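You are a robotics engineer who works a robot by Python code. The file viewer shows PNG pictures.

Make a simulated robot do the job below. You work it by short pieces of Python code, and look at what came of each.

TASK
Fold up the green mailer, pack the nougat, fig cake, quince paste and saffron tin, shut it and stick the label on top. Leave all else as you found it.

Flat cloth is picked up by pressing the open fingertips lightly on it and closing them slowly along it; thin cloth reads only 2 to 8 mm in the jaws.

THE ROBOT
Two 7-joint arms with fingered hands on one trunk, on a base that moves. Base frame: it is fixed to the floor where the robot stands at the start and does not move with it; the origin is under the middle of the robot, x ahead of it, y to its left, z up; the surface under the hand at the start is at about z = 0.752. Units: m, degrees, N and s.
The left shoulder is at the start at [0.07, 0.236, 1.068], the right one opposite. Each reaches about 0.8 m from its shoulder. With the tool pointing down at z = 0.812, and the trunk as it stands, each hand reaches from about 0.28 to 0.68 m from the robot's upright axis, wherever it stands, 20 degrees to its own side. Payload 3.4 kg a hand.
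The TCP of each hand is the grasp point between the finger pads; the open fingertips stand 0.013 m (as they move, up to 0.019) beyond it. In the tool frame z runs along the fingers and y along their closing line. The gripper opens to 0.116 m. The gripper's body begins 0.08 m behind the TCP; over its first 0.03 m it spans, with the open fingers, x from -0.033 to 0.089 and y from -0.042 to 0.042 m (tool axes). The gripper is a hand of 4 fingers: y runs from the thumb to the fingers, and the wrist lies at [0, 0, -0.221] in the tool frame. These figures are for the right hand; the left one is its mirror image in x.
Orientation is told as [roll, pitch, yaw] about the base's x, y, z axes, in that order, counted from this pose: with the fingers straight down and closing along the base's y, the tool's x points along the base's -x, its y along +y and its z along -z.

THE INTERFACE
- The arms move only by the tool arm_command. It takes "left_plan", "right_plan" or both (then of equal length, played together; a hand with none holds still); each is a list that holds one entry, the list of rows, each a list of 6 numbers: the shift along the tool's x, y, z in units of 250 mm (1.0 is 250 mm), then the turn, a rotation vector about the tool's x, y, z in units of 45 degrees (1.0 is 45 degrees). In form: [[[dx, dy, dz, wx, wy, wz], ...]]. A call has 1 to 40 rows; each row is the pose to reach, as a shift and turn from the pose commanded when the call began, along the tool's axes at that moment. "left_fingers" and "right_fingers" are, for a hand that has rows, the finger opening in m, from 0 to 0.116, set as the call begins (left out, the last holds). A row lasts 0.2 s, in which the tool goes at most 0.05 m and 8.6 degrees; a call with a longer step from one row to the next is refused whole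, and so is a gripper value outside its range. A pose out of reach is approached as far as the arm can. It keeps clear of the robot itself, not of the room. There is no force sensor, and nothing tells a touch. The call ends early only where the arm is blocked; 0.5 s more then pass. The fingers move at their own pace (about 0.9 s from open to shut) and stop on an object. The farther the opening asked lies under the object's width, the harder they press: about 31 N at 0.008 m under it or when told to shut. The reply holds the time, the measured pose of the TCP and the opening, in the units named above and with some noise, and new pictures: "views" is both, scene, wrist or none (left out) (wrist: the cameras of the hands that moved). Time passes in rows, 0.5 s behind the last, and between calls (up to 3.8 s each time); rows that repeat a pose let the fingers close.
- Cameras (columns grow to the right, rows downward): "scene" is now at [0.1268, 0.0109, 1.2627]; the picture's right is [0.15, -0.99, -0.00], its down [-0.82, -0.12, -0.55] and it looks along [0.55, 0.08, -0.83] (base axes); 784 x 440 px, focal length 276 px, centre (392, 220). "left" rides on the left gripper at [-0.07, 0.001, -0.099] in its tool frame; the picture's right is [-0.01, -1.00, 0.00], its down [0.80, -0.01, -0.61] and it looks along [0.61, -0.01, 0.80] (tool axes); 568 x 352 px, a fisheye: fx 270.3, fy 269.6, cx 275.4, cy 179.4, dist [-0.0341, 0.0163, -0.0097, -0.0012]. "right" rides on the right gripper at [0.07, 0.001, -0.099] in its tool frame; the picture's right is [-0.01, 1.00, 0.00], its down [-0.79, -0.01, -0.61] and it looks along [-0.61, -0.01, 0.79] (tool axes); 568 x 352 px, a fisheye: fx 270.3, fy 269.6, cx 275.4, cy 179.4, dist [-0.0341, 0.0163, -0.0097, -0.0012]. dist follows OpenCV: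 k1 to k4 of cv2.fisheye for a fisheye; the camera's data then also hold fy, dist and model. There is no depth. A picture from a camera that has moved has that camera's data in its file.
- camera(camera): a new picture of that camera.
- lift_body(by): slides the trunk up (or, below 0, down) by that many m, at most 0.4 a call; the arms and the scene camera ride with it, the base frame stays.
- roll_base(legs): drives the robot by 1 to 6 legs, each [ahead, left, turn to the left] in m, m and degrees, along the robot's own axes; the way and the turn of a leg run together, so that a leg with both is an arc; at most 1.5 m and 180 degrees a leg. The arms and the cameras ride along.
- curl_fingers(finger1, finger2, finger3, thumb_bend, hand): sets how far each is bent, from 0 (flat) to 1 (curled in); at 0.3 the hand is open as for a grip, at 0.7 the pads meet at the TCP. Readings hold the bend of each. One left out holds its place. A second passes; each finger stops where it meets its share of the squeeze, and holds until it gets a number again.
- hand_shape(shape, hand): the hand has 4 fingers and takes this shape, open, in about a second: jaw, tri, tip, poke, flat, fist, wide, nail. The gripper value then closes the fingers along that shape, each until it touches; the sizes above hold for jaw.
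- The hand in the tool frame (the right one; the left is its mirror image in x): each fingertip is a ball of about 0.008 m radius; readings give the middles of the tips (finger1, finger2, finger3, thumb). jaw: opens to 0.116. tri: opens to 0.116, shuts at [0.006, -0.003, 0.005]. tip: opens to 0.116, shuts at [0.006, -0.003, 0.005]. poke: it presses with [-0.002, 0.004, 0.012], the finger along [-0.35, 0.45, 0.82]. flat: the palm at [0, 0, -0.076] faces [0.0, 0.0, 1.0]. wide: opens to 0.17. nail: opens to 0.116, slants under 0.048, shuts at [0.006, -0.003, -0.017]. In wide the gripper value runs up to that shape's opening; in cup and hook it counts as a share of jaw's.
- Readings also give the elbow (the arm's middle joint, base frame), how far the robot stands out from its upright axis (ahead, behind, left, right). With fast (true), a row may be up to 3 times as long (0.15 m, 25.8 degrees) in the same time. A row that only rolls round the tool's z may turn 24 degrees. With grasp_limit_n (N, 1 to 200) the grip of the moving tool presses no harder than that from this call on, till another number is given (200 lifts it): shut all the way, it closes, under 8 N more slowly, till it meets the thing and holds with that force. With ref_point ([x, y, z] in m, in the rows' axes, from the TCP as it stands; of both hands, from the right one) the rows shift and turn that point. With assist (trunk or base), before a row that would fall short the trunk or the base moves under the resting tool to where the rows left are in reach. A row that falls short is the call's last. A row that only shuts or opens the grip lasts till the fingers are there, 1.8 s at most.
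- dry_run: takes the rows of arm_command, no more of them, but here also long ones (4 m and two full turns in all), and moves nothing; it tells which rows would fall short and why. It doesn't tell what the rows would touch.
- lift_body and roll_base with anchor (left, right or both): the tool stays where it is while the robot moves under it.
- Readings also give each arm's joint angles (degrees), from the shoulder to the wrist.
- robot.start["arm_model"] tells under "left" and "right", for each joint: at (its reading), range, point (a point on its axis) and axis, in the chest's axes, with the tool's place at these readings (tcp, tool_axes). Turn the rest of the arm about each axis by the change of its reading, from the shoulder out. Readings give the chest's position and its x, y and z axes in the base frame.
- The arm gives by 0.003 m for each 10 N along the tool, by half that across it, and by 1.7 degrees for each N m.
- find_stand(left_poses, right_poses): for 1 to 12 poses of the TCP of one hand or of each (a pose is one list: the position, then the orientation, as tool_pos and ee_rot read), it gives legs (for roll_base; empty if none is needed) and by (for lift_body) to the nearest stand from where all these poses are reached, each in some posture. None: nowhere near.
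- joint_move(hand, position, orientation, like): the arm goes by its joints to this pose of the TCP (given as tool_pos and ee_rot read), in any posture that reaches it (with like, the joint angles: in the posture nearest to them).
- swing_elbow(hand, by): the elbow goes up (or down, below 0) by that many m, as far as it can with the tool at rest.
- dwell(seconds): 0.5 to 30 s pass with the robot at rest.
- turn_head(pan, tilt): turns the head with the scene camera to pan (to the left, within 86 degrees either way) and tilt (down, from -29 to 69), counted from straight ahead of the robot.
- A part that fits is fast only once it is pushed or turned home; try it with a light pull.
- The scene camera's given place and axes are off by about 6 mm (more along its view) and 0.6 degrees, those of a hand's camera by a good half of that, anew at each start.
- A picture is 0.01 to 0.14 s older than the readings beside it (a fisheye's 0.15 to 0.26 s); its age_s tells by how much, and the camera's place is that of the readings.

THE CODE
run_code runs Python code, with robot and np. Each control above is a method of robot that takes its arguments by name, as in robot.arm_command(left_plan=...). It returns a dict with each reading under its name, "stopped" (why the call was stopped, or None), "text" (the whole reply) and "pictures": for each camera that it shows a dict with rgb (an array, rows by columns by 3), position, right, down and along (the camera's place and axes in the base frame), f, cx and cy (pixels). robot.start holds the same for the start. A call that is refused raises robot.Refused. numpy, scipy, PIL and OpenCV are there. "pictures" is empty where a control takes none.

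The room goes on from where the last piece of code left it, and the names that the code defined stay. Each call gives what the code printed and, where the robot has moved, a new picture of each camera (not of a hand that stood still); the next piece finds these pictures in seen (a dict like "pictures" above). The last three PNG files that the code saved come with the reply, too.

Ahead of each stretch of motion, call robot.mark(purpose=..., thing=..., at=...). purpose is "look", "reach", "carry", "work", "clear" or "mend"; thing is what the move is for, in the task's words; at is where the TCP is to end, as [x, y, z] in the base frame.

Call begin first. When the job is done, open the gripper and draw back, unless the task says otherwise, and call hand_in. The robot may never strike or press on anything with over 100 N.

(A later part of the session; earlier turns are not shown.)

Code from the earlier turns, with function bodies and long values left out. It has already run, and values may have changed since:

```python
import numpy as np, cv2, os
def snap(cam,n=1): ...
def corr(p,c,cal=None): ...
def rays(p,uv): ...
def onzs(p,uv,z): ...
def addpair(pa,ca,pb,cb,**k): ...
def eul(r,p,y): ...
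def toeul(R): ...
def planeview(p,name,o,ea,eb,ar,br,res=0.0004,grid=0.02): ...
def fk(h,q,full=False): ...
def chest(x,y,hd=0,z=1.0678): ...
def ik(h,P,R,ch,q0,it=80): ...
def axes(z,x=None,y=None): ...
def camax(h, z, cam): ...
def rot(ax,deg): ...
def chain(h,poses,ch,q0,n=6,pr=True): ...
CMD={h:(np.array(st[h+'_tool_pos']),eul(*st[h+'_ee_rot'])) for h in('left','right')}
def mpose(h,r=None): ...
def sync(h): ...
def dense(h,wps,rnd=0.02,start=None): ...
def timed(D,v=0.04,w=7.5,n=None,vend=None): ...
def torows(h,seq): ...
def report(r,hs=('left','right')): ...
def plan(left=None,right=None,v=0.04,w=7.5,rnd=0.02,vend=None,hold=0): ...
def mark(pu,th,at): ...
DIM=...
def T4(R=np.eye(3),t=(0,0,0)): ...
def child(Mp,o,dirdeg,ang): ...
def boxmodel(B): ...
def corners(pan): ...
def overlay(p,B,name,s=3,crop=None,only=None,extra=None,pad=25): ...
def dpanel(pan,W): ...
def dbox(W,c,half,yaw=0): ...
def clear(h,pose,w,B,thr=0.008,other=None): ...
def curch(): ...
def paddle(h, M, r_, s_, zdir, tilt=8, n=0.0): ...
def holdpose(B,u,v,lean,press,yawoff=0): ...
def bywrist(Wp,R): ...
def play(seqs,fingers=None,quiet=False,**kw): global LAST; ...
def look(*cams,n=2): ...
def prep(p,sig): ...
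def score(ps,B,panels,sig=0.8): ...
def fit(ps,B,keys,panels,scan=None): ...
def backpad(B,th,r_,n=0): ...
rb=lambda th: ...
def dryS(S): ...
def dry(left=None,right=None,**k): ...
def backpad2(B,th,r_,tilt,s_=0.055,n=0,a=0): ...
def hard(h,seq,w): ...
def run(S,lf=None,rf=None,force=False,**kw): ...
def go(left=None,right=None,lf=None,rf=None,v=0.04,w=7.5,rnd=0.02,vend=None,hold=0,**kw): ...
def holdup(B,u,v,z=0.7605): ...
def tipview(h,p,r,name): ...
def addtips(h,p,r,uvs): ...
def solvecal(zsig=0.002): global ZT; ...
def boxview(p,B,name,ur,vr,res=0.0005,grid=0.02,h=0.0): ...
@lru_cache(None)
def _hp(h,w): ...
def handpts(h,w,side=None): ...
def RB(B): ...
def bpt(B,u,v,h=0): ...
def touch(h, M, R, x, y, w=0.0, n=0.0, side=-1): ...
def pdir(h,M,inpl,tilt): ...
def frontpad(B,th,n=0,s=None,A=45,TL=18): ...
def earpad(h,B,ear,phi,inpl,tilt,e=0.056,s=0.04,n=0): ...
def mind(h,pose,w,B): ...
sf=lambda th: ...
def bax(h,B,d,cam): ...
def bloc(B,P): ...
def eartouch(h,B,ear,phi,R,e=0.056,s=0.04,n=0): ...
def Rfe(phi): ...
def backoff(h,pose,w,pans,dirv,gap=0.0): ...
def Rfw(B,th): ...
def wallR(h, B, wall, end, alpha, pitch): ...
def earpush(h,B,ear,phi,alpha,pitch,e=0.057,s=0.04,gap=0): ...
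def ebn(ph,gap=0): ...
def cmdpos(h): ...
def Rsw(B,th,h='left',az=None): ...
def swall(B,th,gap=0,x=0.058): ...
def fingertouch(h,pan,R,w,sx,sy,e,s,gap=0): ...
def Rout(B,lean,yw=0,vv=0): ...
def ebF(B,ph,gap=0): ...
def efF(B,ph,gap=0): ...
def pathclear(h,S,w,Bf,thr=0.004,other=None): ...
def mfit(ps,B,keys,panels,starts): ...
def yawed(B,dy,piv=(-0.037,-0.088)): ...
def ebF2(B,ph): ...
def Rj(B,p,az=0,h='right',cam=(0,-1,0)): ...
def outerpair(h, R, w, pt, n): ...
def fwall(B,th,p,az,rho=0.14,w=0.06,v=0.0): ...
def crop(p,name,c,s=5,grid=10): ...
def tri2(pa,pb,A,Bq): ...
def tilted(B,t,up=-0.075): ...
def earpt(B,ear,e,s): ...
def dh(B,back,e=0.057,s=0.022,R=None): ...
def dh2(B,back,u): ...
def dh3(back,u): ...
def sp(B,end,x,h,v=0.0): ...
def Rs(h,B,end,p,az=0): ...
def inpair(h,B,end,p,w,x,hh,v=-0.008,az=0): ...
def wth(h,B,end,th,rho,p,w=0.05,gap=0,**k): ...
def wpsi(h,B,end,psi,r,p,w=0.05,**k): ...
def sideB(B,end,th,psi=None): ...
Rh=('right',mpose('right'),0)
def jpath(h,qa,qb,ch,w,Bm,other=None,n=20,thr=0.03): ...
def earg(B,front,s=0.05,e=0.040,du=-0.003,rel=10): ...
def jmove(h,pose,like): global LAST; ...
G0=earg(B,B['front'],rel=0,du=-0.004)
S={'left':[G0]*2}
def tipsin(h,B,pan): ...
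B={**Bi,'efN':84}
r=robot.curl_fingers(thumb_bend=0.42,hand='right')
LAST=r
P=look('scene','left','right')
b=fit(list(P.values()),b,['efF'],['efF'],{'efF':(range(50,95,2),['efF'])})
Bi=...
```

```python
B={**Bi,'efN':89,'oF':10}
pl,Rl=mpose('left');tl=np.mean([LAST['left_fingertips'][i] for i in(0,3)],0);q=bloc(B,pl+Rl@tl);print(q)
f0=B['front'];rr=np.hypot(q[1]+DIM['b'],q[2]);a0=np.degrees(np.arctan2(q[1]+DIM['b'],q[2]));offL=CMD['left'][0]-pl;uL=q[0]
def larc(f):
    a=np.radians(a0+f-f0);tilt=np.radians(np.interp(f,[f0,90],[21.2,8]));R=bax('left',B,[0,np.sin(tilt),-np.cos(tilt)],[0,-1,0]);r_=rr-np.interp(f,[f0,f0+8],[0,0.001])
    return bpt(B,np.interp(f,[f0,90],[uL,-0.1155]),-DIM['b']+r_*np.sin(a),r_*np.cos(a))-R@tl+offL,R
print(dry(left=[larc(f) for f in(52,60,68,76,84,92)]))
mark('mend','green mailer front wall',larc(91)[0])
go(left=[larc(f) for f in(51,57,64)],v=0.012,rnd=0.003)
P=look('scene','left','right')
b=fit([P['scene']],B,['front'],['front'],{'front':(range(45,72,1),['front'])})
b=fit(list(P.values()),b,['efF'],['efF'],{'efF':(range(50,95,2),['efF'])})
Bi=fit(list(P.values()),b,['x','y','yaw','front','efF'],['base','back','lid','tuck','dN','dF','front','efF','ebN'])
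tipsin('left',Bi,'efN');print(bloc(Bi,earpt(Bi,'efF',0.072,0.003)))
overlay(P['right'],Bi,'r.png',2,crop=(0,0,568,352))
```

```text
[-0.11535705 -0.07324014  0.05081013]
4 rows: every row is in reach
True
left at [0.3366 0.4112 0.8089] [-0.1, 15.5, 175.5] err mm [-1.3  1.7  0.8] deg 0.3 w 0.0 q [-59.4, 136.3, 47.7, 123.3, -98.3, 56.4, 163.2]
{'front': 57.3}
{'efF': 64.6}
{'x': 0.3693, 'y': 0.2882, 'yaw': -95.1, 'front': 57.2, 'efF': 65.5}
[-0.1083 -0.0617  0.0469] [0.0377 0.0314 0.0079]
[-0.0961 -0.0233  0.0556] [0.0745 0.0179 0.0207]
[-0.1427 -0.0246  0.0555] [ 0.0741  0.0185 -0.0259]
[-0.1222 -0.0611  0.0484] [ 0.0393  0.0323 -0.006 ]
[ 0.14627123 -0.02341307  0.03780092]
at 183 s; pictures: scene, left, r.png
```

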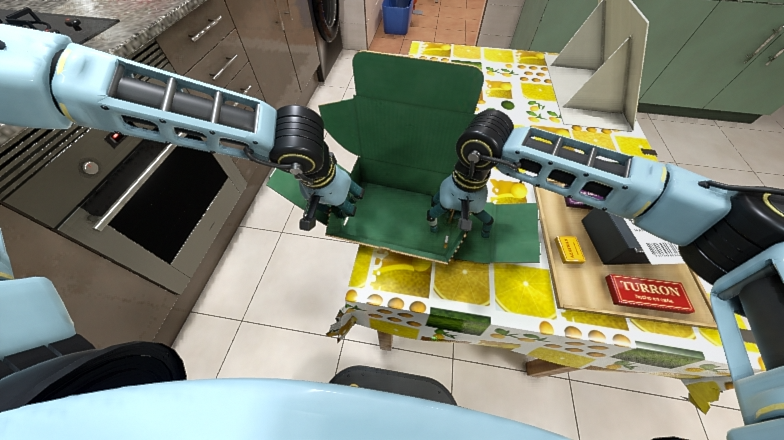

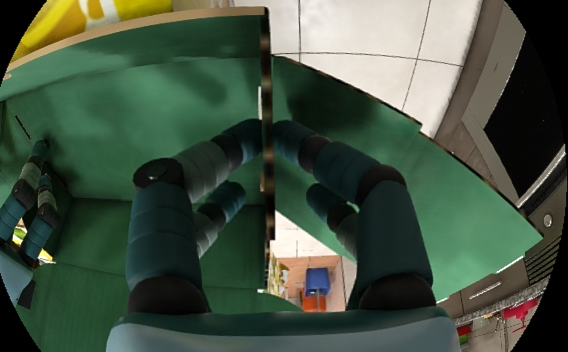

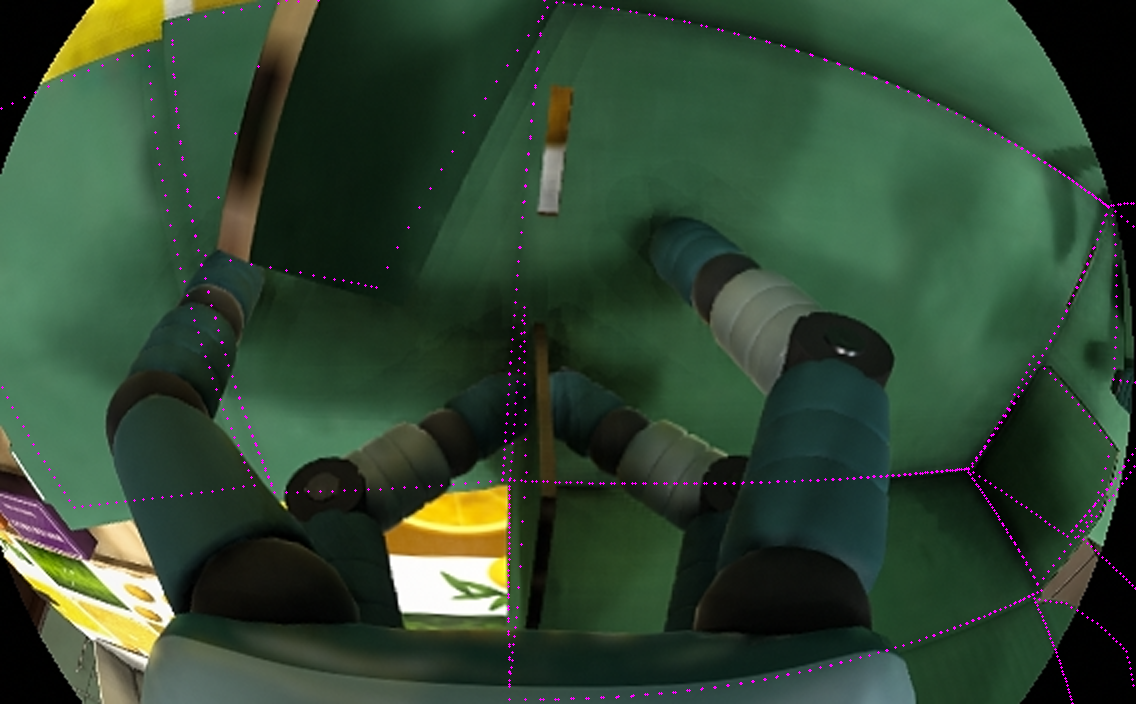

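```python
go(left=[larc(f) for f in(69,73)],v=0.012,rnd=0.003)
P=look('scene','right')
b=fit([P['scene']],Bi,['front'],['front'],{'front':(range(55,78,1),['front'])})
Bi=fit(list(P.values()),b,['x','y','yaw','front','efF'],['base','back','lid','tuck','dN','dF','front','efF','ebN'])
c=bloc(Bi,earpt(Bi,'efF',0.072,0.003));print(c)
if c[1]>-0.02:
    r=robot.curl_fingers(thumb_bend=0.66,hand='right');LAST=r;print(r['right_fingertips'],r['right_bend'])
P=look('scene','right')
Bi=fit(list(P.values()),Bi,['front','efF'],['front','efF'],{'efF':(range(60,115,2),['efF'])})
overlay(P['right'],Bi,'r.png',2,crop=(0,0,568,352))
```

```text
left at [0.3457 0.4085 0.8054] [0.2, 12.9, 175.5] err mm [ 0.6 -0.5  1.7] deg 0.3 w 0.0 q [-61.0, 137.9, 48.5, 119.0, -93.7, 56.6, 158.7]
{'front': 64.7}
{'x': 0.3703, 'y': 0.2888, 'yaw': -95.7, 'front': 61.5, 'efF': 66.6}
[ 0.14499986 -0.02018182  0.03394143]
{'front': 61.4, 'efF': 62.3}
at 185 s; pictures: scene, left, r.png
```

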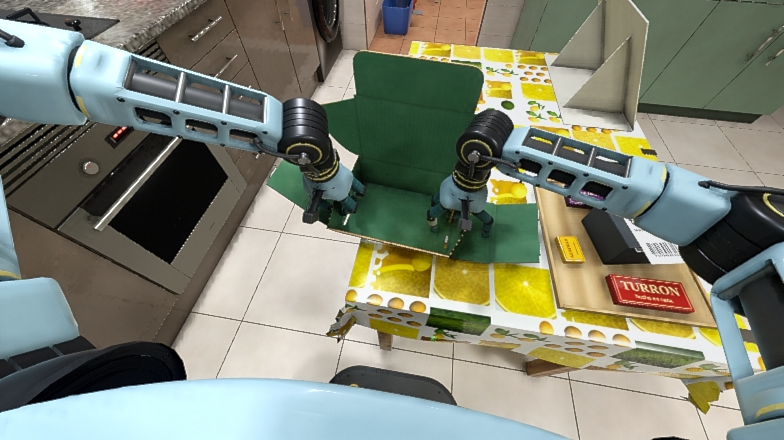

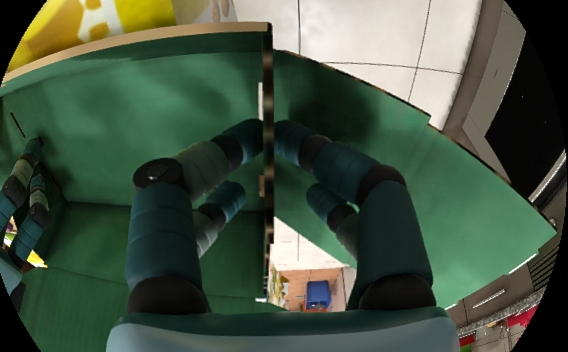

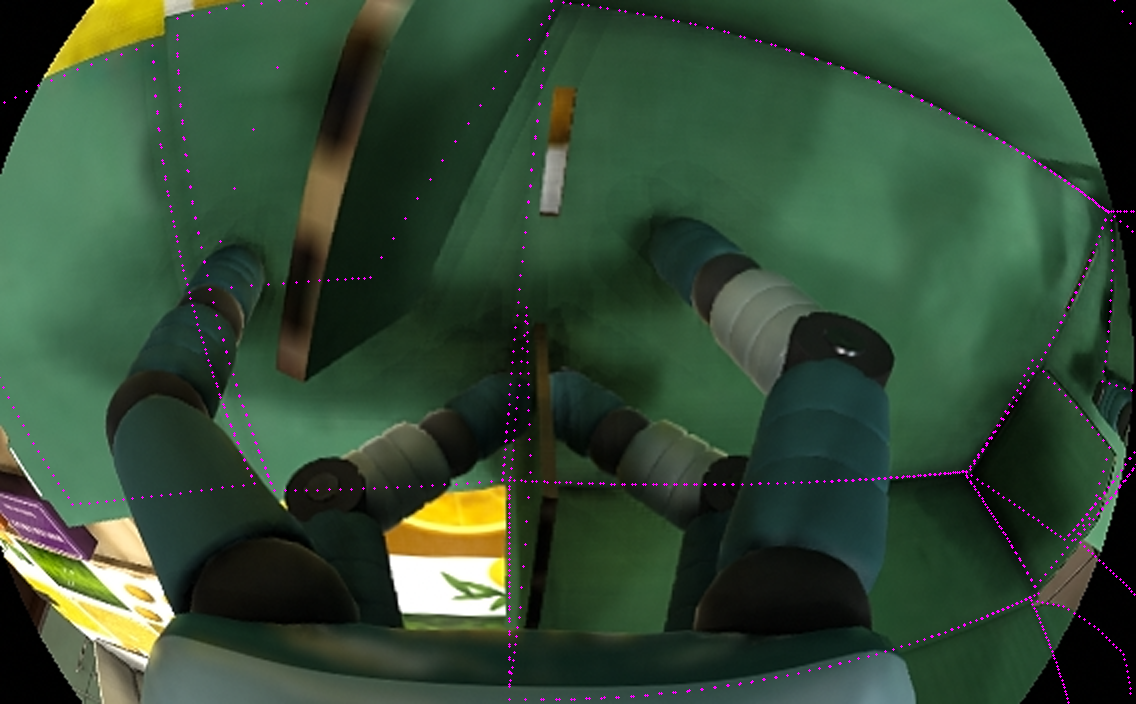

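```python
r=robot.curl_fingers(thumb_bend=0.66,hand='right');LAST=r;print(r['right_fingertips'],r['right_bend'])
P=look('scene','right')
b=fit([P['scene']],Bi,['front'],['front'],{'front':(range(55,78,1),['front'])})
Bi=fit(list(P.values()),b,['efF'],['efF'],{'efF':(range(70,115,2),['efF'])})
overlay(P['right'],Bi,'r.png',2,crop=(0,0,568,352))
```

```text
[[0.02, 0.0332, 0.0074], [-0.0188, 0.0057, -0.0021], [-0.0199, -0.007, -0.0022], [0.0199, -0.0056, 0.0052]] [0.52, 0.72, 0.72, 0.7]
{'front': 61.5}
{'efF': 85.6}
at 186 s; pictures: scene, right, r.png
```

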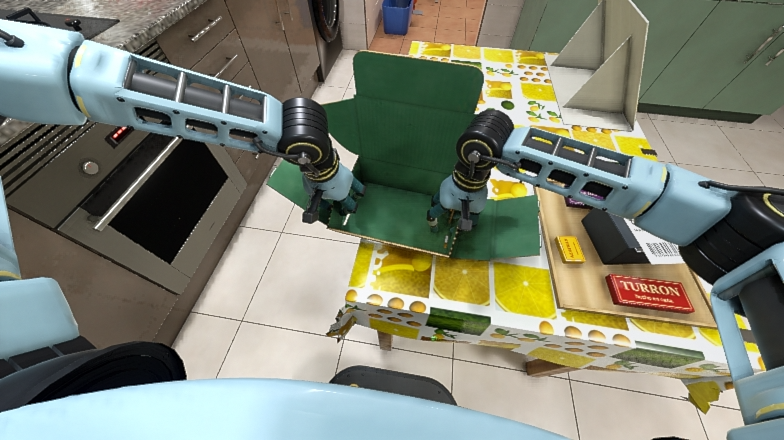

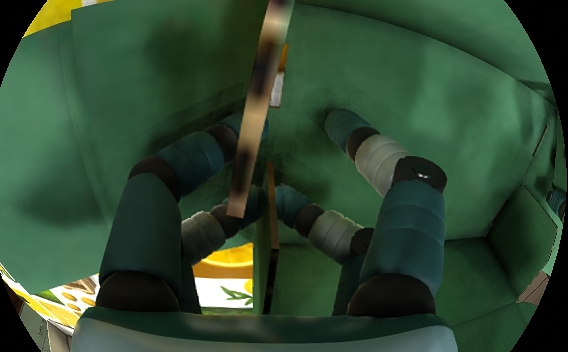

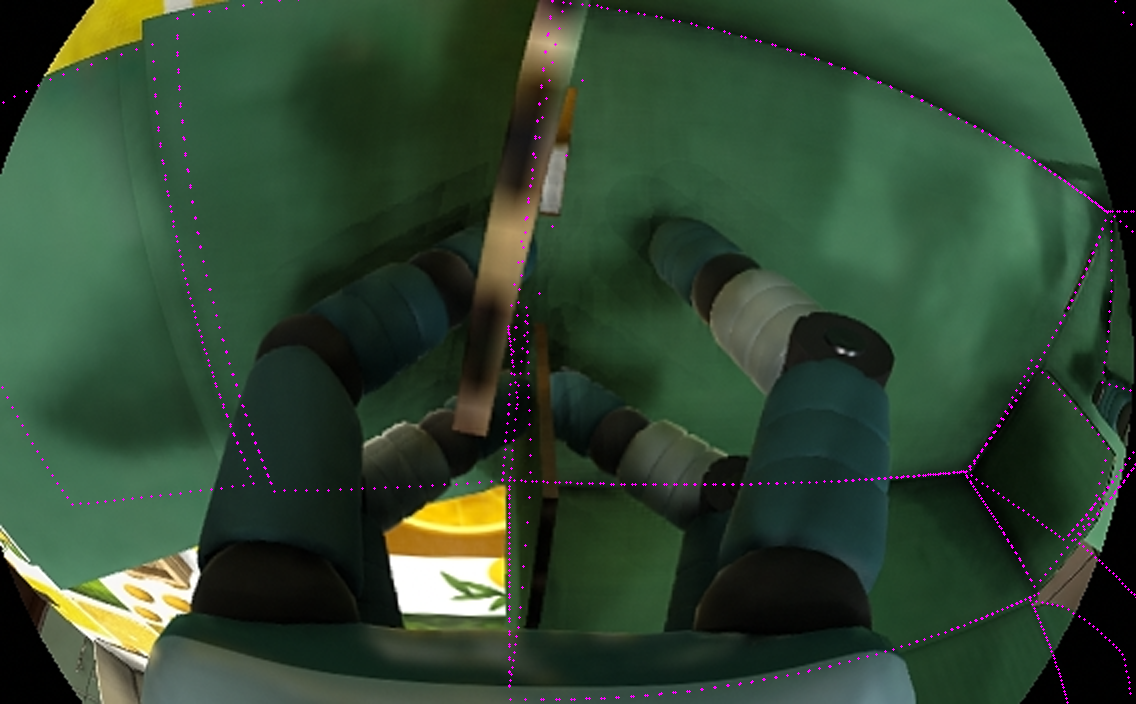

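```python
B={**Bi,'oF':28}
pl,Rl=mpose('left');tl=np.mean([LAST['left_fingertips'][i] for i in(0,3)],0);q=bloc(B,pl+Rl@tl);print(q)
tipsin('left',B,'efN')
f0=63.5;rr=np.hypot(q[1]+DIM['b'],q[2]);a0=np.degrees(np.arctan2(q[1]+DIM['b'],q[2]));print(rr,a0)
def larc(f):
    a=np.radians(a0+f-f0);tilt=np.radians(np.interp(f,[f0,90],[12.9,8]));R=bax('left',B,[0,np.sin(tilt),-np.cos(tilt)],[0,-1,0])
    return bpt(B,-0.1155,-DIM['b']+rr*np.sin(a),rr*np.cos(a)-0.0015)-R@tl,R
print(bloc(B,larc(92)[0]))
go(left=[larc(f) for f in(70,77,84,92)],v=0.010,rnd=0.003);report(LAST,['right'])
print(LAST['right_fingertips'])
P=look('scene','right','left')
b=fit([P['scene']],B,['front'],['front'],{'front':(range(66,96,1),['front'])})
Bi=fit(list(P.values()),{**b,'efF':92},['x','y','yaw','front','back','efF'],['base','back','lid','tuck','dN','dF','front','efF','ebN'])
tipsin('left',Bi,'efN')
overlay(P['scene'],Bi,'s.png',5,crop=(280,160,540,290));overlay(P['right'],Bi,'r.png',2,crop=(0,0,568,352))
```

```text
[-0.11217815 -0.0544381   0.04497355]
[-0.1052 -0.0547  0.0443] [0.0401 0.0285 0.011 ]
[-0.0935 -0.0159  0.0513] [0.0774 0.0161 0.0233]
[-0.1401 -0.0177  0.051 ] [ 0.0764  0.0167 -0.0232]
[-0.1191 -0.0541  0.0457] [ 0.0415  0.0295 -0.0029]
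0.05009339213675311 26.130384580945446
[-0.11965    -0.01691569  0.03285627]
left at [0.364  0.4103 0.7879] [0.2, 7.9, 174.4] err mm [-1.4  0.8  1.5] deg 0.2 w 0.0 q [-65.6, 141.8, 49.9, 108.7, -85.7, 57.1, 148.6]
right at [0.3561 0.1721 0.7741] [2.1, -0.6, 1.0] err mm [0.  0.8 2.9] deg 0.7 w 0.0243 q [78.3, 30.5, -88.7, 97.3, -100.4, 84.4, 156.2]
[[0.02, 0.0332, 0.0074], [-0.0188, 0.0057, -0.0021], [-0.0199, -0.007, -0.0022], [0.0199, -0.0056, 0.0052]]
{'front': 87.4}
{'x': 0.3712, 'y': 0.2872, 'yaw': -95.8, 'front': 87.8, 'back': 93.8, 'efF': 93.4}
[-0.1105 -0.0388  0.0284] [0.0387 0.027  0.0056]
[-0.0981  0.0003  0.0321] [0.0777 0.0292 0.0188]
[-0.145  -0.0006  0.0333] [ 0.0776  0.0304 -0.0281]
[-0.1234 -0.0382  0.0296] [ 0.0396  0.0281 -0.0072]
at 187 s; pictures: scene, left, s.png, r.png
```

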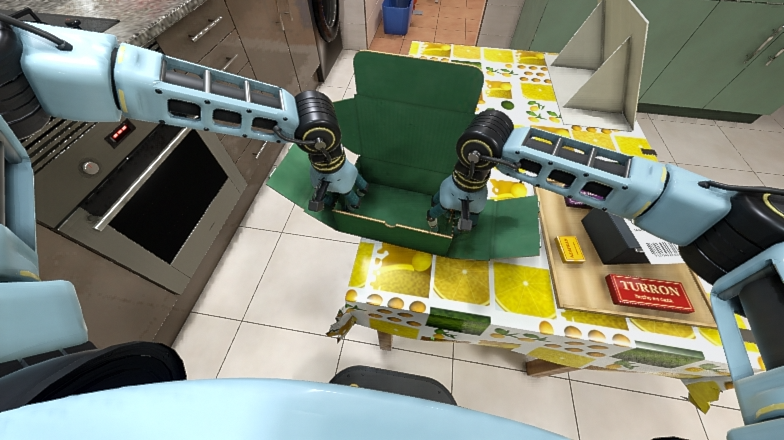

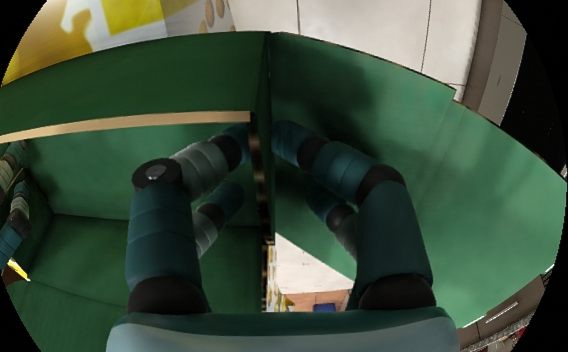

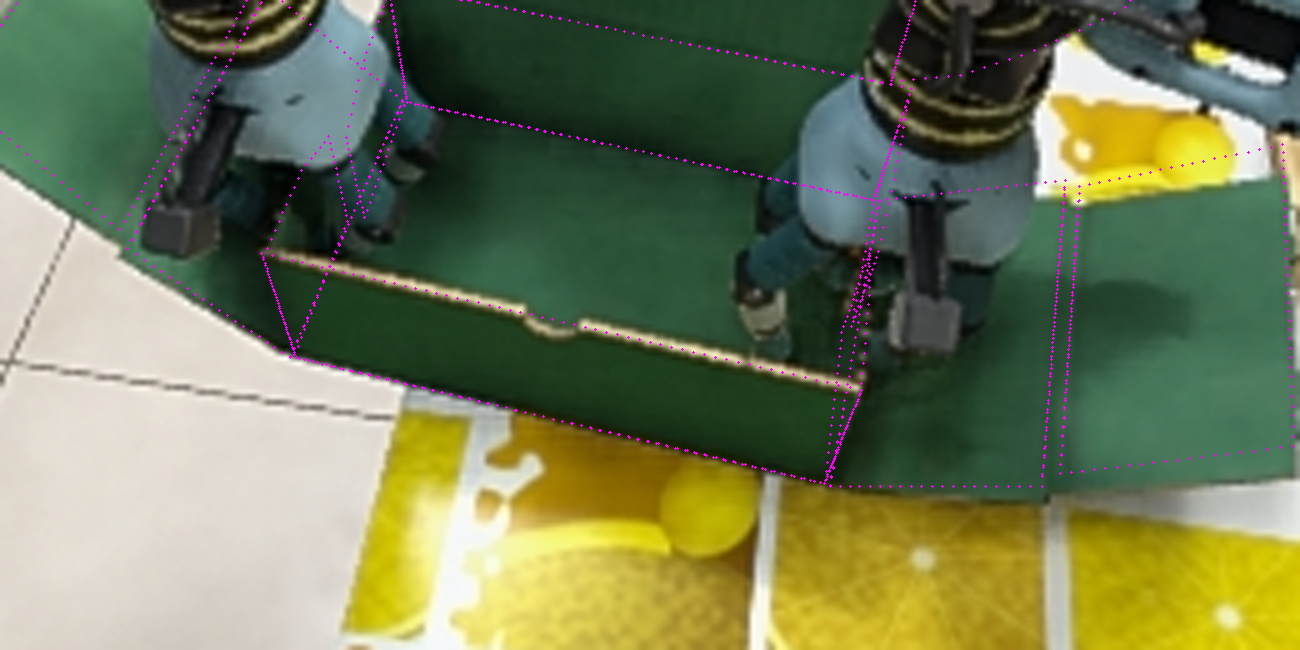

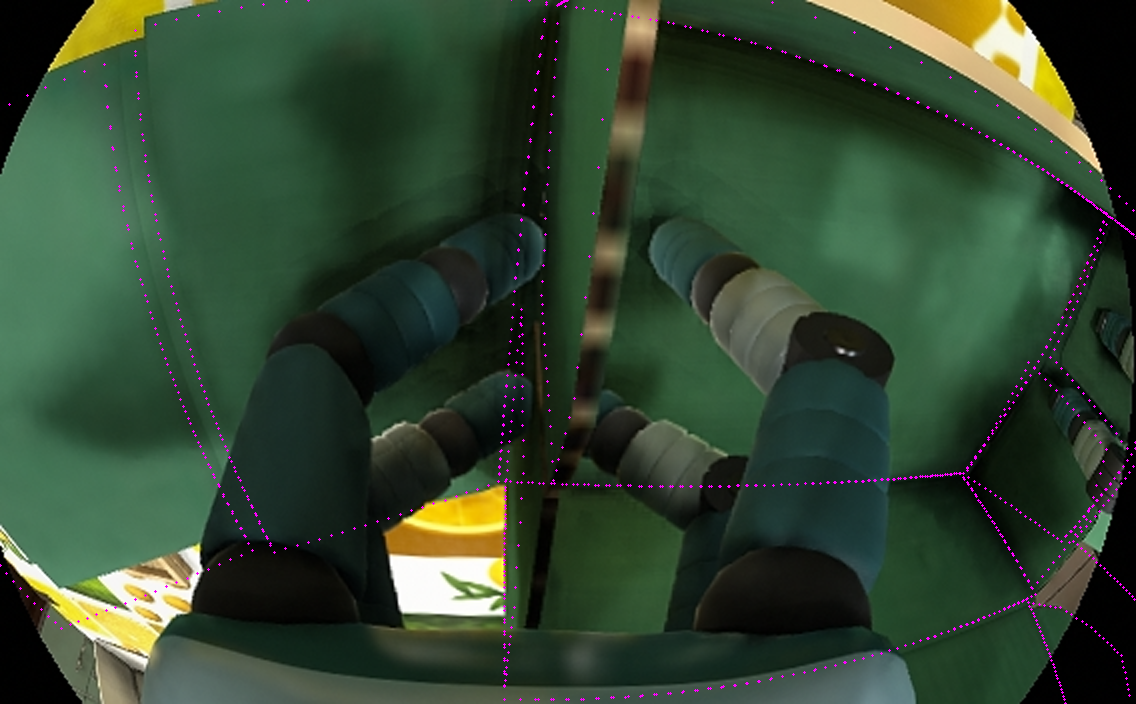

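```python
B={**Bi,'oF':22}
r=robot.curl_fingers(finger1=0.8,thumb_bend=0.78,hand='right');LAST=r;print(r['right_fingertips'],r['right_bend']);report(r)
tipsin('right',B,'efF')
P=look('right');crop(P['right'],'a.png',(140,0,420,320),3,20)
```

```text
[[0.0192, 0.0181, 0.0054], [-0.0188, 0.0057, -0.0021], [-0.0199, -0.007, -0.0022], [0.0194, 0.0038, -0.0021]] [0.63, 0.72, 0.72, 0.79]
left at [0.3641 0.4101 0.7879] [0.2, 7.9, 174.4] err mm [-1.3  0.6  1.5] deg 0.2 w 0.0 q [-65.6, 141.8, 49.9, 108.7, -85.7, 57.1, 148.6]
right at [0.3563 0.172  0.7742] [2.2, -0.7, 1.1] err mm [0.2 0.7 3. ] deg 0.8 w 0.0006 q [78.2, 30.5, -88.6, 97.3, -100.4, 84.4, 156.2]
[ 0.1003 -0.0243  0.0158] [ 0.0535 -0.0138  0.012 ]
[0.1083 0.0148 0.0232] [ 0.0924 -0.0198  0.0017]
[0.1208 0.0174 0.0229] [ 0.0943 -0.0193 -0.0109]
[ 0.1148 -0.0229  0.0227] [ 0.0544 -0.0207 -0.0025]
at 188 s; pictures: scene, right, a.png
```

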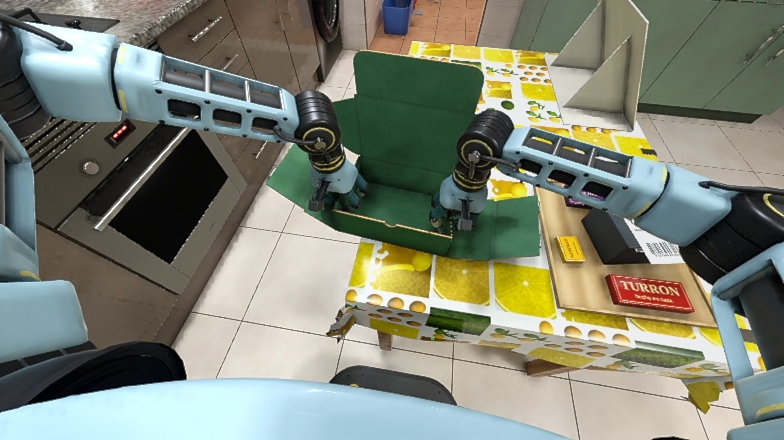

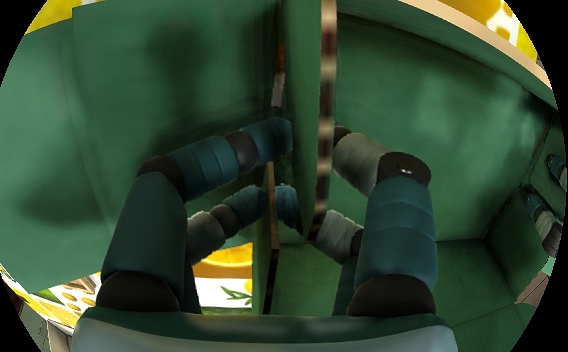

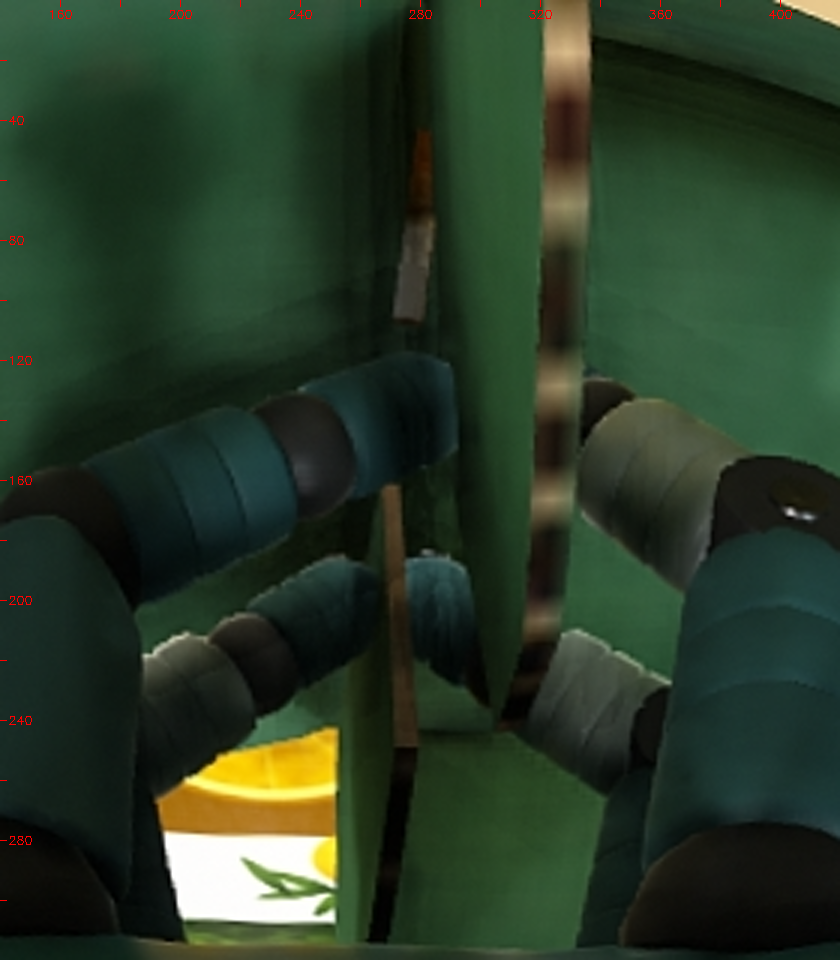

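```python
mark('clear','green mailer front left ear',CMD['left'][0]+[0,0,0.09])
run({'left':[CMD['left']]},lf=0.035);report(LAST,['right']);print(LAST['right_fingertips'])
P=look('scene','right','left')
b=fit([P['scene']],B,['front'],['front'],{'front':(range(60,96,1),['front'])})
Bi=fit(list(P.values()),{**b,'efF':97},['x','y','yaw','front','back','oN'],['base','back','lid','tuck','dN','dF','front','oN','ebN'])
tipsin('right',Bi,'efF')
overlay(P['scene'],Bi,'s.png',5,crop=(260,130,540,290))
```

```text
left at [0.3652 0.4105 0.7868] [0.0, 8.3, 174.5] err mm [-0.2  1.   0.4] deg 0.4 w 0.0401 q [-65.7, 141.9, 49.6, 109.0, -86.4, 56.8, 149.2]
right at [0.3562 0.1721 0.7744] [2.3, -0.5, 1.1] err mm [0.1 0.8 3.2] deg 0.6 w 0.0005 q [78.3, 30.5, -88.5, 97.3, -100.1, 84.5, 156.1]
[[0.0192, 0.0181, 0.0054], [-0.0188, 0.0057, -0.0021], [-0.0199, -0.007, -0.0022], [0.0194, 0.0038, -0.0021]]
{'front': 62.2}
{'x': 0.3712, 'y': 0.2881, 'yaw': -95.9, 'front': 62.6, 'back': 93.8, 'oN': 45.0}
[ 0.1011 -0.0243  0.0161] [0.0551 0.0097 0.0078]
[0.1091 0.0149 0.0234] [ 0.092   0.0212 -0.0048]
[0.1215 0.0175 0.023 ] [ 0.0926  0.0228 -0.0175]
[ 0.1156 -0.0228  0.023 ] [ 0.0578  0.0043 -0.0072]
at 190 s; pictures: scene, left, s.png
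```

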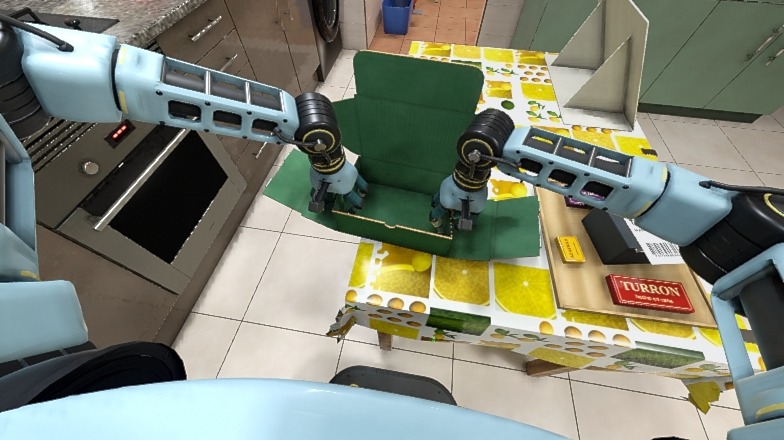

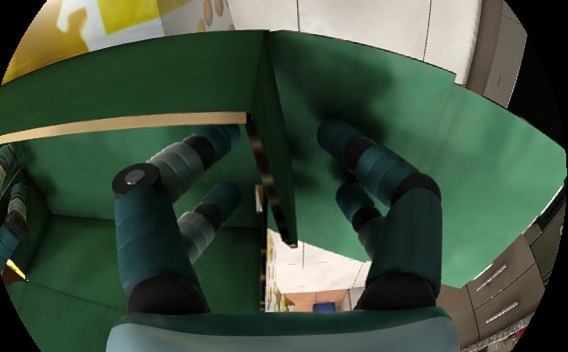

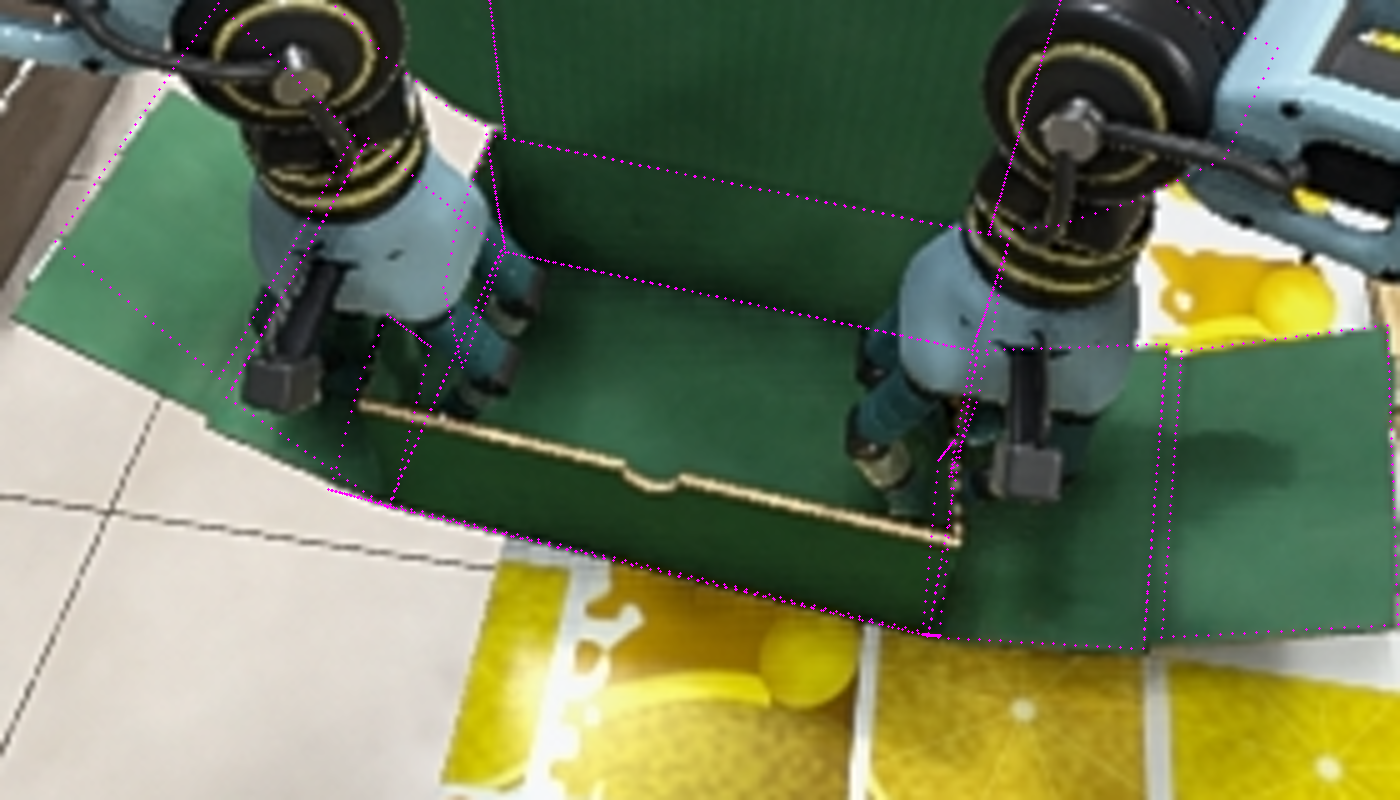

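```python
B={**Bi,'front':87,'efN':86,'oN':42,'oF':22}
Rh=('right',mpose('right'),0)
Rl=CMD['left'][1];La=(CMD['left'][0]+RB(B)@[0.004,0,0]-0.012*Rl[:,2],Rl);Lb=(La[0]-0.065*Rl[:,2],Rl)
Lc=(np.array([0.285,0.50,0.935]),Rs('left',B,'N',68,-25))
print(toeul(Lc[1]))
S=plan(left=[La,Lb,(Lb[0]+[-0.02,0.02,0.045],Rl),Lc],v=0.04,rnd=0.012);print(dryS(S))
pathclear('left',S,0.012,B,0.006,Rh)
ch=curch();qa=chain('left',[Lb,Lc],ch,LAST['left_joint angles'])
pre=inpair('left',B,'N',18,0.05,-0.168,0.108,v=-0.025);print(pre[0],toeul(pre[1]))
for q0 in([60,61,-80,59,-19,90,68],[30,60,-30,59,-50,90,68]):
    qb,ep,er,_=ik('left',*pre,ch,q0);print(np.round(qb),ep,er)
    jpath('left',qa,qb,ch,0.012,B,Rh)
```

```text
[ 20.1113218    9.10914039 150.75252679]
(True, '10 rows: every row is in reach')
0 [-0.117 -0.02   0.046] ['efN:tip 2', 'ebN:tip 2']
1 [-0.116 -0.025  0.078] ['efN:tip 2']
[0.354 0.407 0.863] [-51. 142.  47. 112. -74.  60. 145.] err 0.000 0.0 elbow [0.15 0.63 1.2 ]
[0.285 0.5   0.935] [-22. 113.  26. 116. -50.  73.  88.] err 0.000 0.0 elbow [0.03 0.73 1.17]
[0.37711341 0.59002602 0.83166022] [7.20000000e+01 1.27222187e-14 1.74133910e+02]
[ 67.  52. -86.  35. -22. 106.  63.] 6.855436020306747e-05 0.01238164452039858
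0.0 [0.285 0.5   0.935] [-0.04 -0.37 -0.93] []
0.2 [0.305 0.596 0.933] [ 0.05 -0.58 -0.81] []
0.4 [0.308 0.644 0.895] [ 0.1  -0.78 -0.62] []
0.6 [0.318 0.642 0.849] [ 0.09 -0.91 -0.42] []
0.8 [0.342 0.614 0.822] [ 0.   -0.96 -0.29] []
1.0 [0.377 0.59  0.832] [-0.1  -0.95 -0.31] []
[ 63.  51. -74.  35. -31. 107.  66.] 5.229598589613614e-06 0.0006518221748582145
0.0 [0.285 0.5   0.935] [-0.04 -0.37 -0.93] []
0.2 [0.31  0.598 0.938] [ 0.06 -0.56 -0.82] []
0.4 [0.314 0.652 0.904] [ 0.12 -0.75 -0.65] []
0.6 [0.324 0.654 0.858] [ 0.11 -0.88 -0.46] []
0.8 [0.346 0.624 0.828] [ 0.02 -0.94 -0.33] []
1.0 [0.377 0.59  0.832] [-0.1  -0.95 -0.31] []
at 190 s; pictures: scene
```

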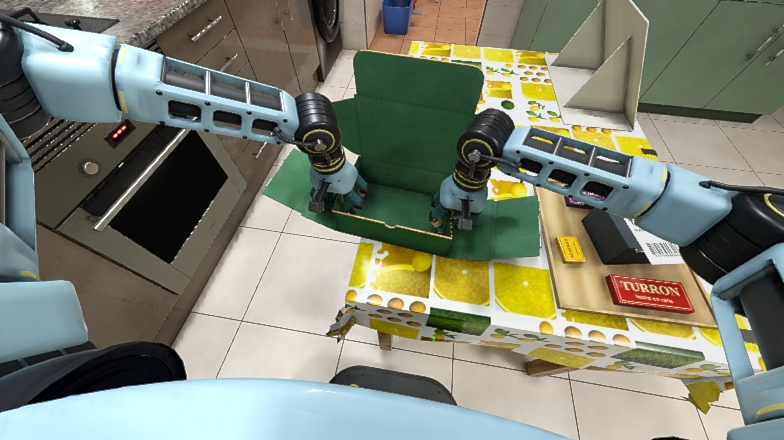

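```python
mark('clear','green mailer front left ear',Lc[0])
run(S,lf=0.012);report(LAST,['right']);print(LAST['right_fingertips'])
P=look('scene','left')
b=fit([P['scene']],B,['front'],['front'],{'front':(range(76,96,1),['front'])})
b=fit(list(P.values()),b,['oN'],['oN','iN'],{'oN':(range(15,52,1),['oN','iN'])})
Bi=fit(list(P.values()),b,['x','y','yaw','front','back','lid','oN','efN','ebN','oF'],['base','back','lid','tuck','dN','dF','front','oN','iN','ebN','efN','oF','iF'])
overlay(P['scene'],Bi,'s.png',4,crop=(250,120,550,290));overlay(P['left'],Bi,'l.png',2)
```

```text
left at [0.2848 0.5009 0.9344] [20.1, 9.2, 150.9] err mm [-0.2  0.9 -0.6] deg 0.2 w 0.0123 q [-44.3, 103.7, 52.9, 116.7, -59.0, 81.0, 95.1]
right at [0.3561 0.1723 0.7745] [2.3, -0.2, 1.1] err mm [0.  1.  3.3] deg 0.4 w 0.0003 q [78.1, 30.5, -88.6, 97.0, -100.1, 84.4, 155.9]
[[0.0192, 0.0181, 0.0054], [-0.0188, 0.0057, -0.0021], [-0.0199, -0.007, -0.0022], [0.0194, 0.0038, -0.0021]]
{'front': 85.8}
{'oN': 24.3}
{'x': 0.3671, 'y': 0.2869, 'yaw': -96.2, 'front': 86.5, 'back': 92.3, 'lid': -2.1, 'oN': 25.1, 'efN': 85.6, 'ebN': 92.4, 'oF': 23.5}
at 192 s; pictures: scene, left, s.png, l.png
```

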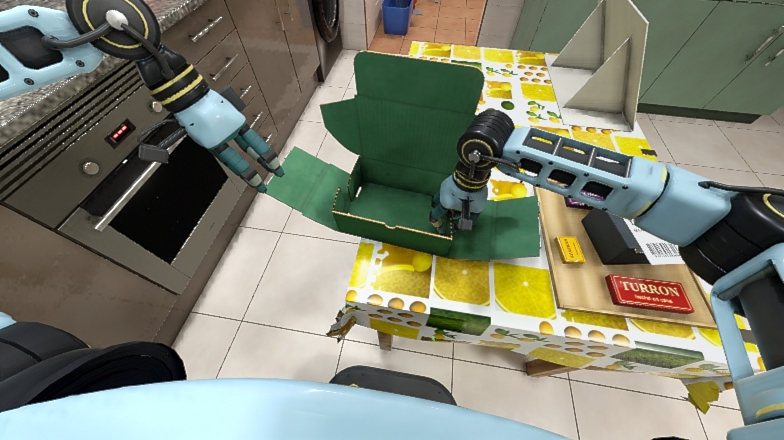

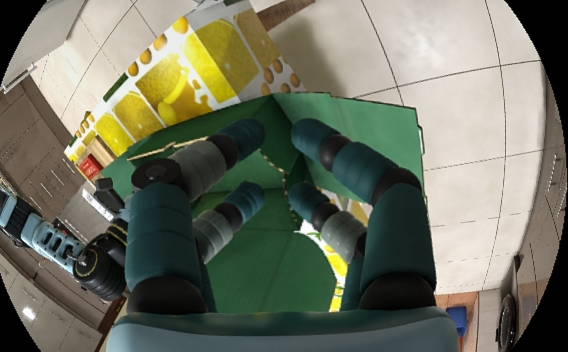

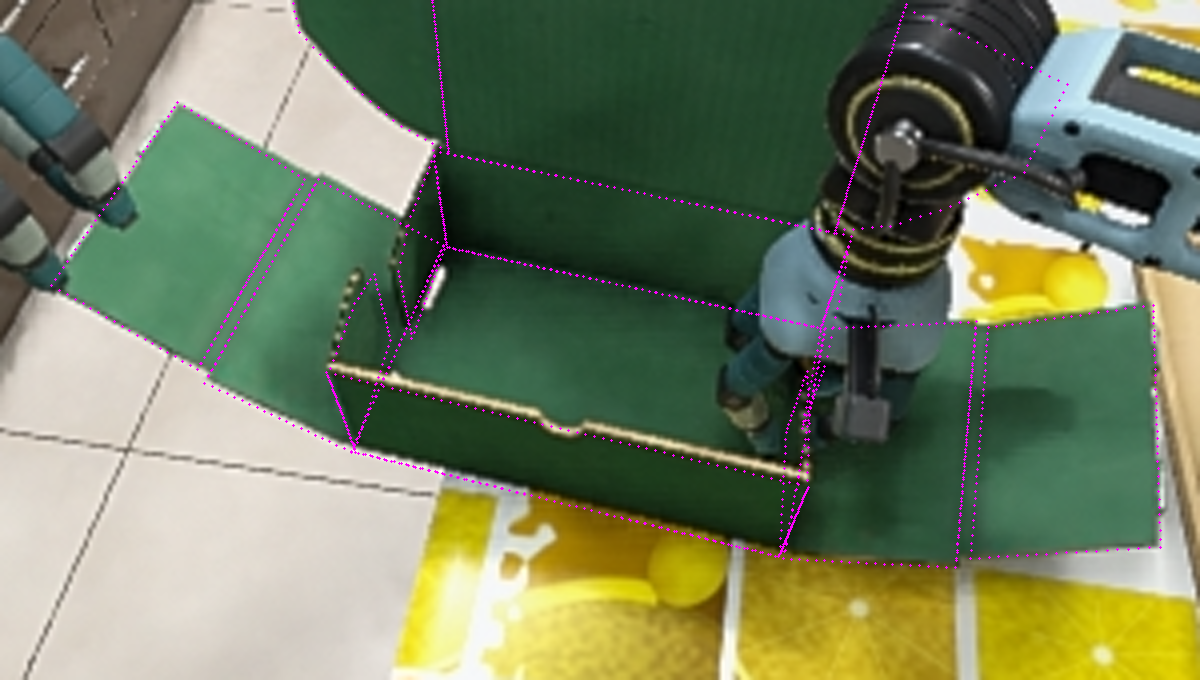

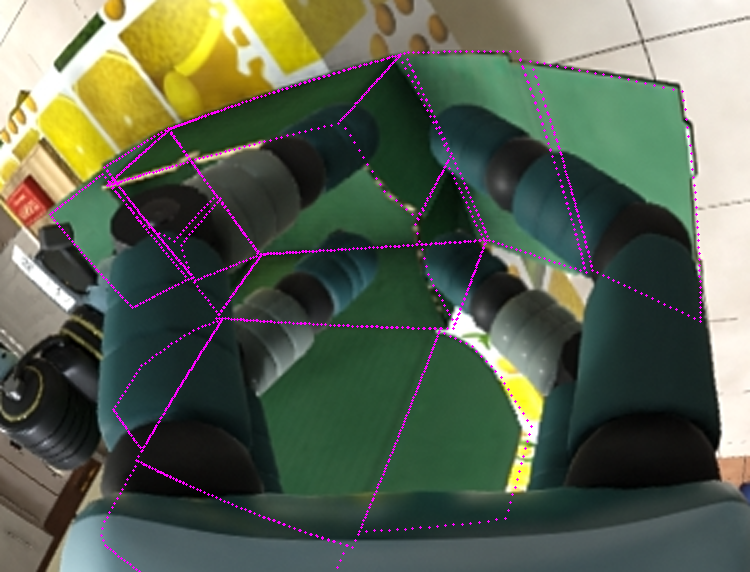

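```python
B={**Bi,'efN':80,'rN':3,'iN':2}
def Rs2(h,B,end,p,az=0):
    p=np.radians(p);a=np.radians(az);sg=1 if end=='N' else -1
    return bax(h,B,[sg*np.cos(p)*np.cos(a),np.cos(p)*np.sin(a),-np.sin(p)],[sg*np.sin(a),-np.cos(a),0])
def spush(h,B,end,th,psi,x,p,az,v=-0.008,w=0.05,gap=0,bo=True):
    b=sideB(B,end,th,psi);pan=boxmodel(b)['i'+end];M=pan[0]
    t=touch(h,M,Rs2(h,B,end,p,az),x,-v if end=='N' else v,w)
    return b,(backoff(h,t,w,[pan],-M[:3,2],gap) if bo else t)
NSQ=[spush('left',B,'N',*a) for a in((25,None,0.064,2,35,-0.035),(40,None,0.063,10,32,-0.032),(55,None,0.061,22,26,-0.027),(70,None,0.060,34,18,-0.02),(85,None,0.058,45,12,-0.015),(90,20,0.054,58,7,-0.012),(90,40,0.051,68,4,-0.01),(90,60,0.049,77,2),(90,80,0.048,85,0),(90,100,0.049,90,0),(90,115,0.05,90,0),(90,130,0.056,90,0))]
pre=(NSQ[0][1][0]+RB(B)@[-0.04,-0.025,-0.012],NSQ[0][1][1])
for b,p in [(B,pre)]+NSQ: print(np.round(p[0],3),np.round(bloc(B,p[0]),3),clear('left',p,0.05,b,0.008,Rh))
ch=curch();qa=LAST['left_joint angles']
for q0 in([50,70,-70,60,-10,70,50],[30,60,-30,59,-50,70,68]):
    qb,ep,er,_=ik('left',*pre,ch,q0);print(np.round(qb),ep,er)
    jpath('left',qa,qb,ch,0.05,B,Rh)
chain('left',[p for b,p in NSQ],ch,qb)
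```

```text
[0.353 0.606 0.77 ] [-0.316 -0.049  0.016] []
[0.373 0.564 0.782] [-0.276 -0.024  0.028] ['iN:mid 0']
[0.373 0.546 0.818] [-0.258 -0.022  0.064] ['iN:tip -0']
[0.375 0.52  0.847] [-0.233 -0.018  0.093] ['iN:tip 0']
[0.379 0.488 0.869] [-0.201 -0.01   0.116] ['iN:tip 0']
[0.381 0.452 0.882] [-0.166 -0.004  0.128] ['iN:tip 0']
[0.378 0.427 0.885] [-0.141 -0.004  0.132] ['iN:tip 0']
[0.375 0.411 0.882] [-0.124 -0.006  0.128] ['iN:tip 0']
[0.372 0.398 0.874] [-0.111 -0.007  0.121] ['iN:tip -0']
[0.369 0.381 0.864] [-0.093 -0.008  0.111] ['iN:tip -0']
[0.363 0.319 0.848] [-0.031 -0.008  0.095] ['iN:tip -0']
[0.362 0.317 0.834] [-0.03  -0.008  0.081] ['iN:tip 0']
[0.362 0.317 0.817] [-0.03  -0.008  0.064] ['iN:tip 0']
[ 32.  71. -72.  64.  11.  75.  48.] 3.446891021677336e-06 0.0008793440505869738
0.0 [0.283 0.501 0.936] [-0.03 -0.37 -0.93] []
0.2 [0.283 0.539 0.918] [-0.07 -0.64 -0.77] []
0.4 [0.291 0.567 0.896] [ 0.02 -0.85 -0.52] []
0.45 [0.294 0.573 0.889] [ 0.06 -0.89 -0.45] ['iN:tip 27']
0.5 [0.298 0.578 0.881] [ 0.1  -0.92 -0.39] ['iN:tip 23']
0.55 [0.303 0.583 0.872] [ 0.14 -0.93 -0.33] ['iN:tip 21']
0.6 [0.307 0.588 0.863] [ 0.19 -0.95 -0.27] ['iN:tip 23']
0.65 [0.312 0.591 0.853] [ 0.23 -0.95 -0.21] ['iN:tip 28']
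0.8 [0.328 0.599 0.818] [ 0.35 -0.93 -0.09] ['iN:tip 23']
0.85 [0.334 0.601 0.806] [ 0.39 -0.92 -0.07] ['iN:tip 17']
0.9 [0.34  0.603 0.794] [ 0.42 -0.91 -0.05] ['iN:tip 17']
0.95 [0.346 0.605 0.782] [ 0.45 -0.89 -0.04] ['iN:tip 23']
1.0 [0.353 0.606 0.77 ] [ 0.48 -0.88 -0.03] []
[  3.  58. -19.  64. -21.  76.  64.] 3.494526161802018e-06 0.0009320782494632848
0.0 [0.283 0.501 0.936] [-0.03 -0.37 -0.93] []
0.2 [0.3   0.553 0.928] [ 0.02 -0.59 -0.81] []
0.4 [0.312 0.596 0.907] [ 0.14 -0.77 -0.62] []
0.6 [0.323 0.623 0.87 ] [ 0.27 -0.87 -0.41] []
0.8 [0.336 0.627 0.822] [ 0.39 -0.9  -0.2 ] []
1.0 [0.353 0.606 0.77 ] [ 0.48 -0.88 -0.03] []
[0.373 0.564 0.782] [  4.  57. -20.  72. -21.  68.  67.] err 0.000 0.0 elbow [-0.    0.71  0.92]
[0.373 0.546 0.818] [  3.  67. -21.  85. -24.  60.  75.] err 0.000 0.0 elbow [-0.01  0.73  0.96]
[0.375 0.52  0.847] [ 16.  73. -28.  93. -37.  58.  92.] err 0.000 0.0 elbow [0.01 0.74 0.99]
[0.379 0.488 0.869] [ 35.  68. -36.  95. -56.  68. 109.] err 0.000 0.0 elbow [0.04 0.73 0.99]
[0.381 0.452 0.882] [ 56.  64. -53.  97. -65.  73. 119.] err 0.000 0.0 elbow [0.08 0.72 1.01]
[0.378 0.427 0.885] [ 79.  60. -76.  98. -69.  76. 126.] err 0.000 0.0 elbow [0.12 0.7  1.05]
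[0.375 0.411 0.882] [ 88.  54. -85.  99. -74.  79. 131.] err 0.000 0.0 elbow [0.14 0.69 1.07]
[0.372 0.398 0.874] [ 94.  48. -92.  99. -78.  81. 136.] err 0.000 0.0 elbow [0.16 0.67 1.08]
[0.369 0.381 0.864] [ 97.  41. -97.  99. -82.  83. 141.] err 0.000 0.0 elbow [0.18 0.64 1.1 ]
[0.363 0.319 0.848] [  98.   27. -100.   94.  -83.   83.  150.] err 0.000 0.0 elbow [0.21 0.58 1.1 ]
[0.362 0.317 0.834] [  98.   26. -102.   94.  -84.   81.  150.] err 0.000 0.0 elbow [0.21 0.58 1.1 ]
[0.362 0.317 0.817] [  96.   26. -104.   94.  -85.   79.  150.] err 0.000 0.0 elbow [0.22 0.58 1.09]
at 192 s; pictures: none, as the robot has not moved
```

```python
pre=(NSQ[0][1][0]+RB(B)@[-0.06,-0.04,-0.008],NSQ[0][1][1])
qb,ep,er,_=ik('left',*pre,ch,[15,62,-40,64,-10,70,60]);print(np.round(qb),ep)
mark('reach','green mailer left side wall',NSQ[0][1][0])
jmove('left',pre,qb)
P=look('scene','left')
Bi=fit(list(P.values()),B,['x','y','yaw','front','oN'],['base','back','lid','tuck','dN','dF','front','oN','iN'])
overlay(P['scene'],Bi,'s.png',3,crop=(200,120,550,290));overlay(P['left'],Bi,'l.png',2)
dry(left=[p for b,p in NSQ[:8]]+[wpsi('left',B,'N',ps,r,p) for ps,r,p in((80,0.048,85),(100,0.049,90),(130,0.056,90))]+[(sp(B,'N',0.0035,0.05,-0.008),Rs('left',B,'N',90))])
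```

```text
[  9.  67. -37.  62.  -5.  78.  56.] 5.5961074111384505e-06
left at [0.341  0.6283 0.7733] [88.1, 0.0, -151.2] err mm [ 0.8  0.4 -0.5] deg 0.1 w 0.0123 q [-67.2, 115.8, 0.1, 75.5, 50.1, 86.7, 31.7]
{'x': 0.368, 'y': 0.2874, 'yaw': -96.1, 'front': 86.7, 'oN': 26.1}
18 rows: every row is in reach
at 195 s; pictures: scene, left, s.png, l.png
```

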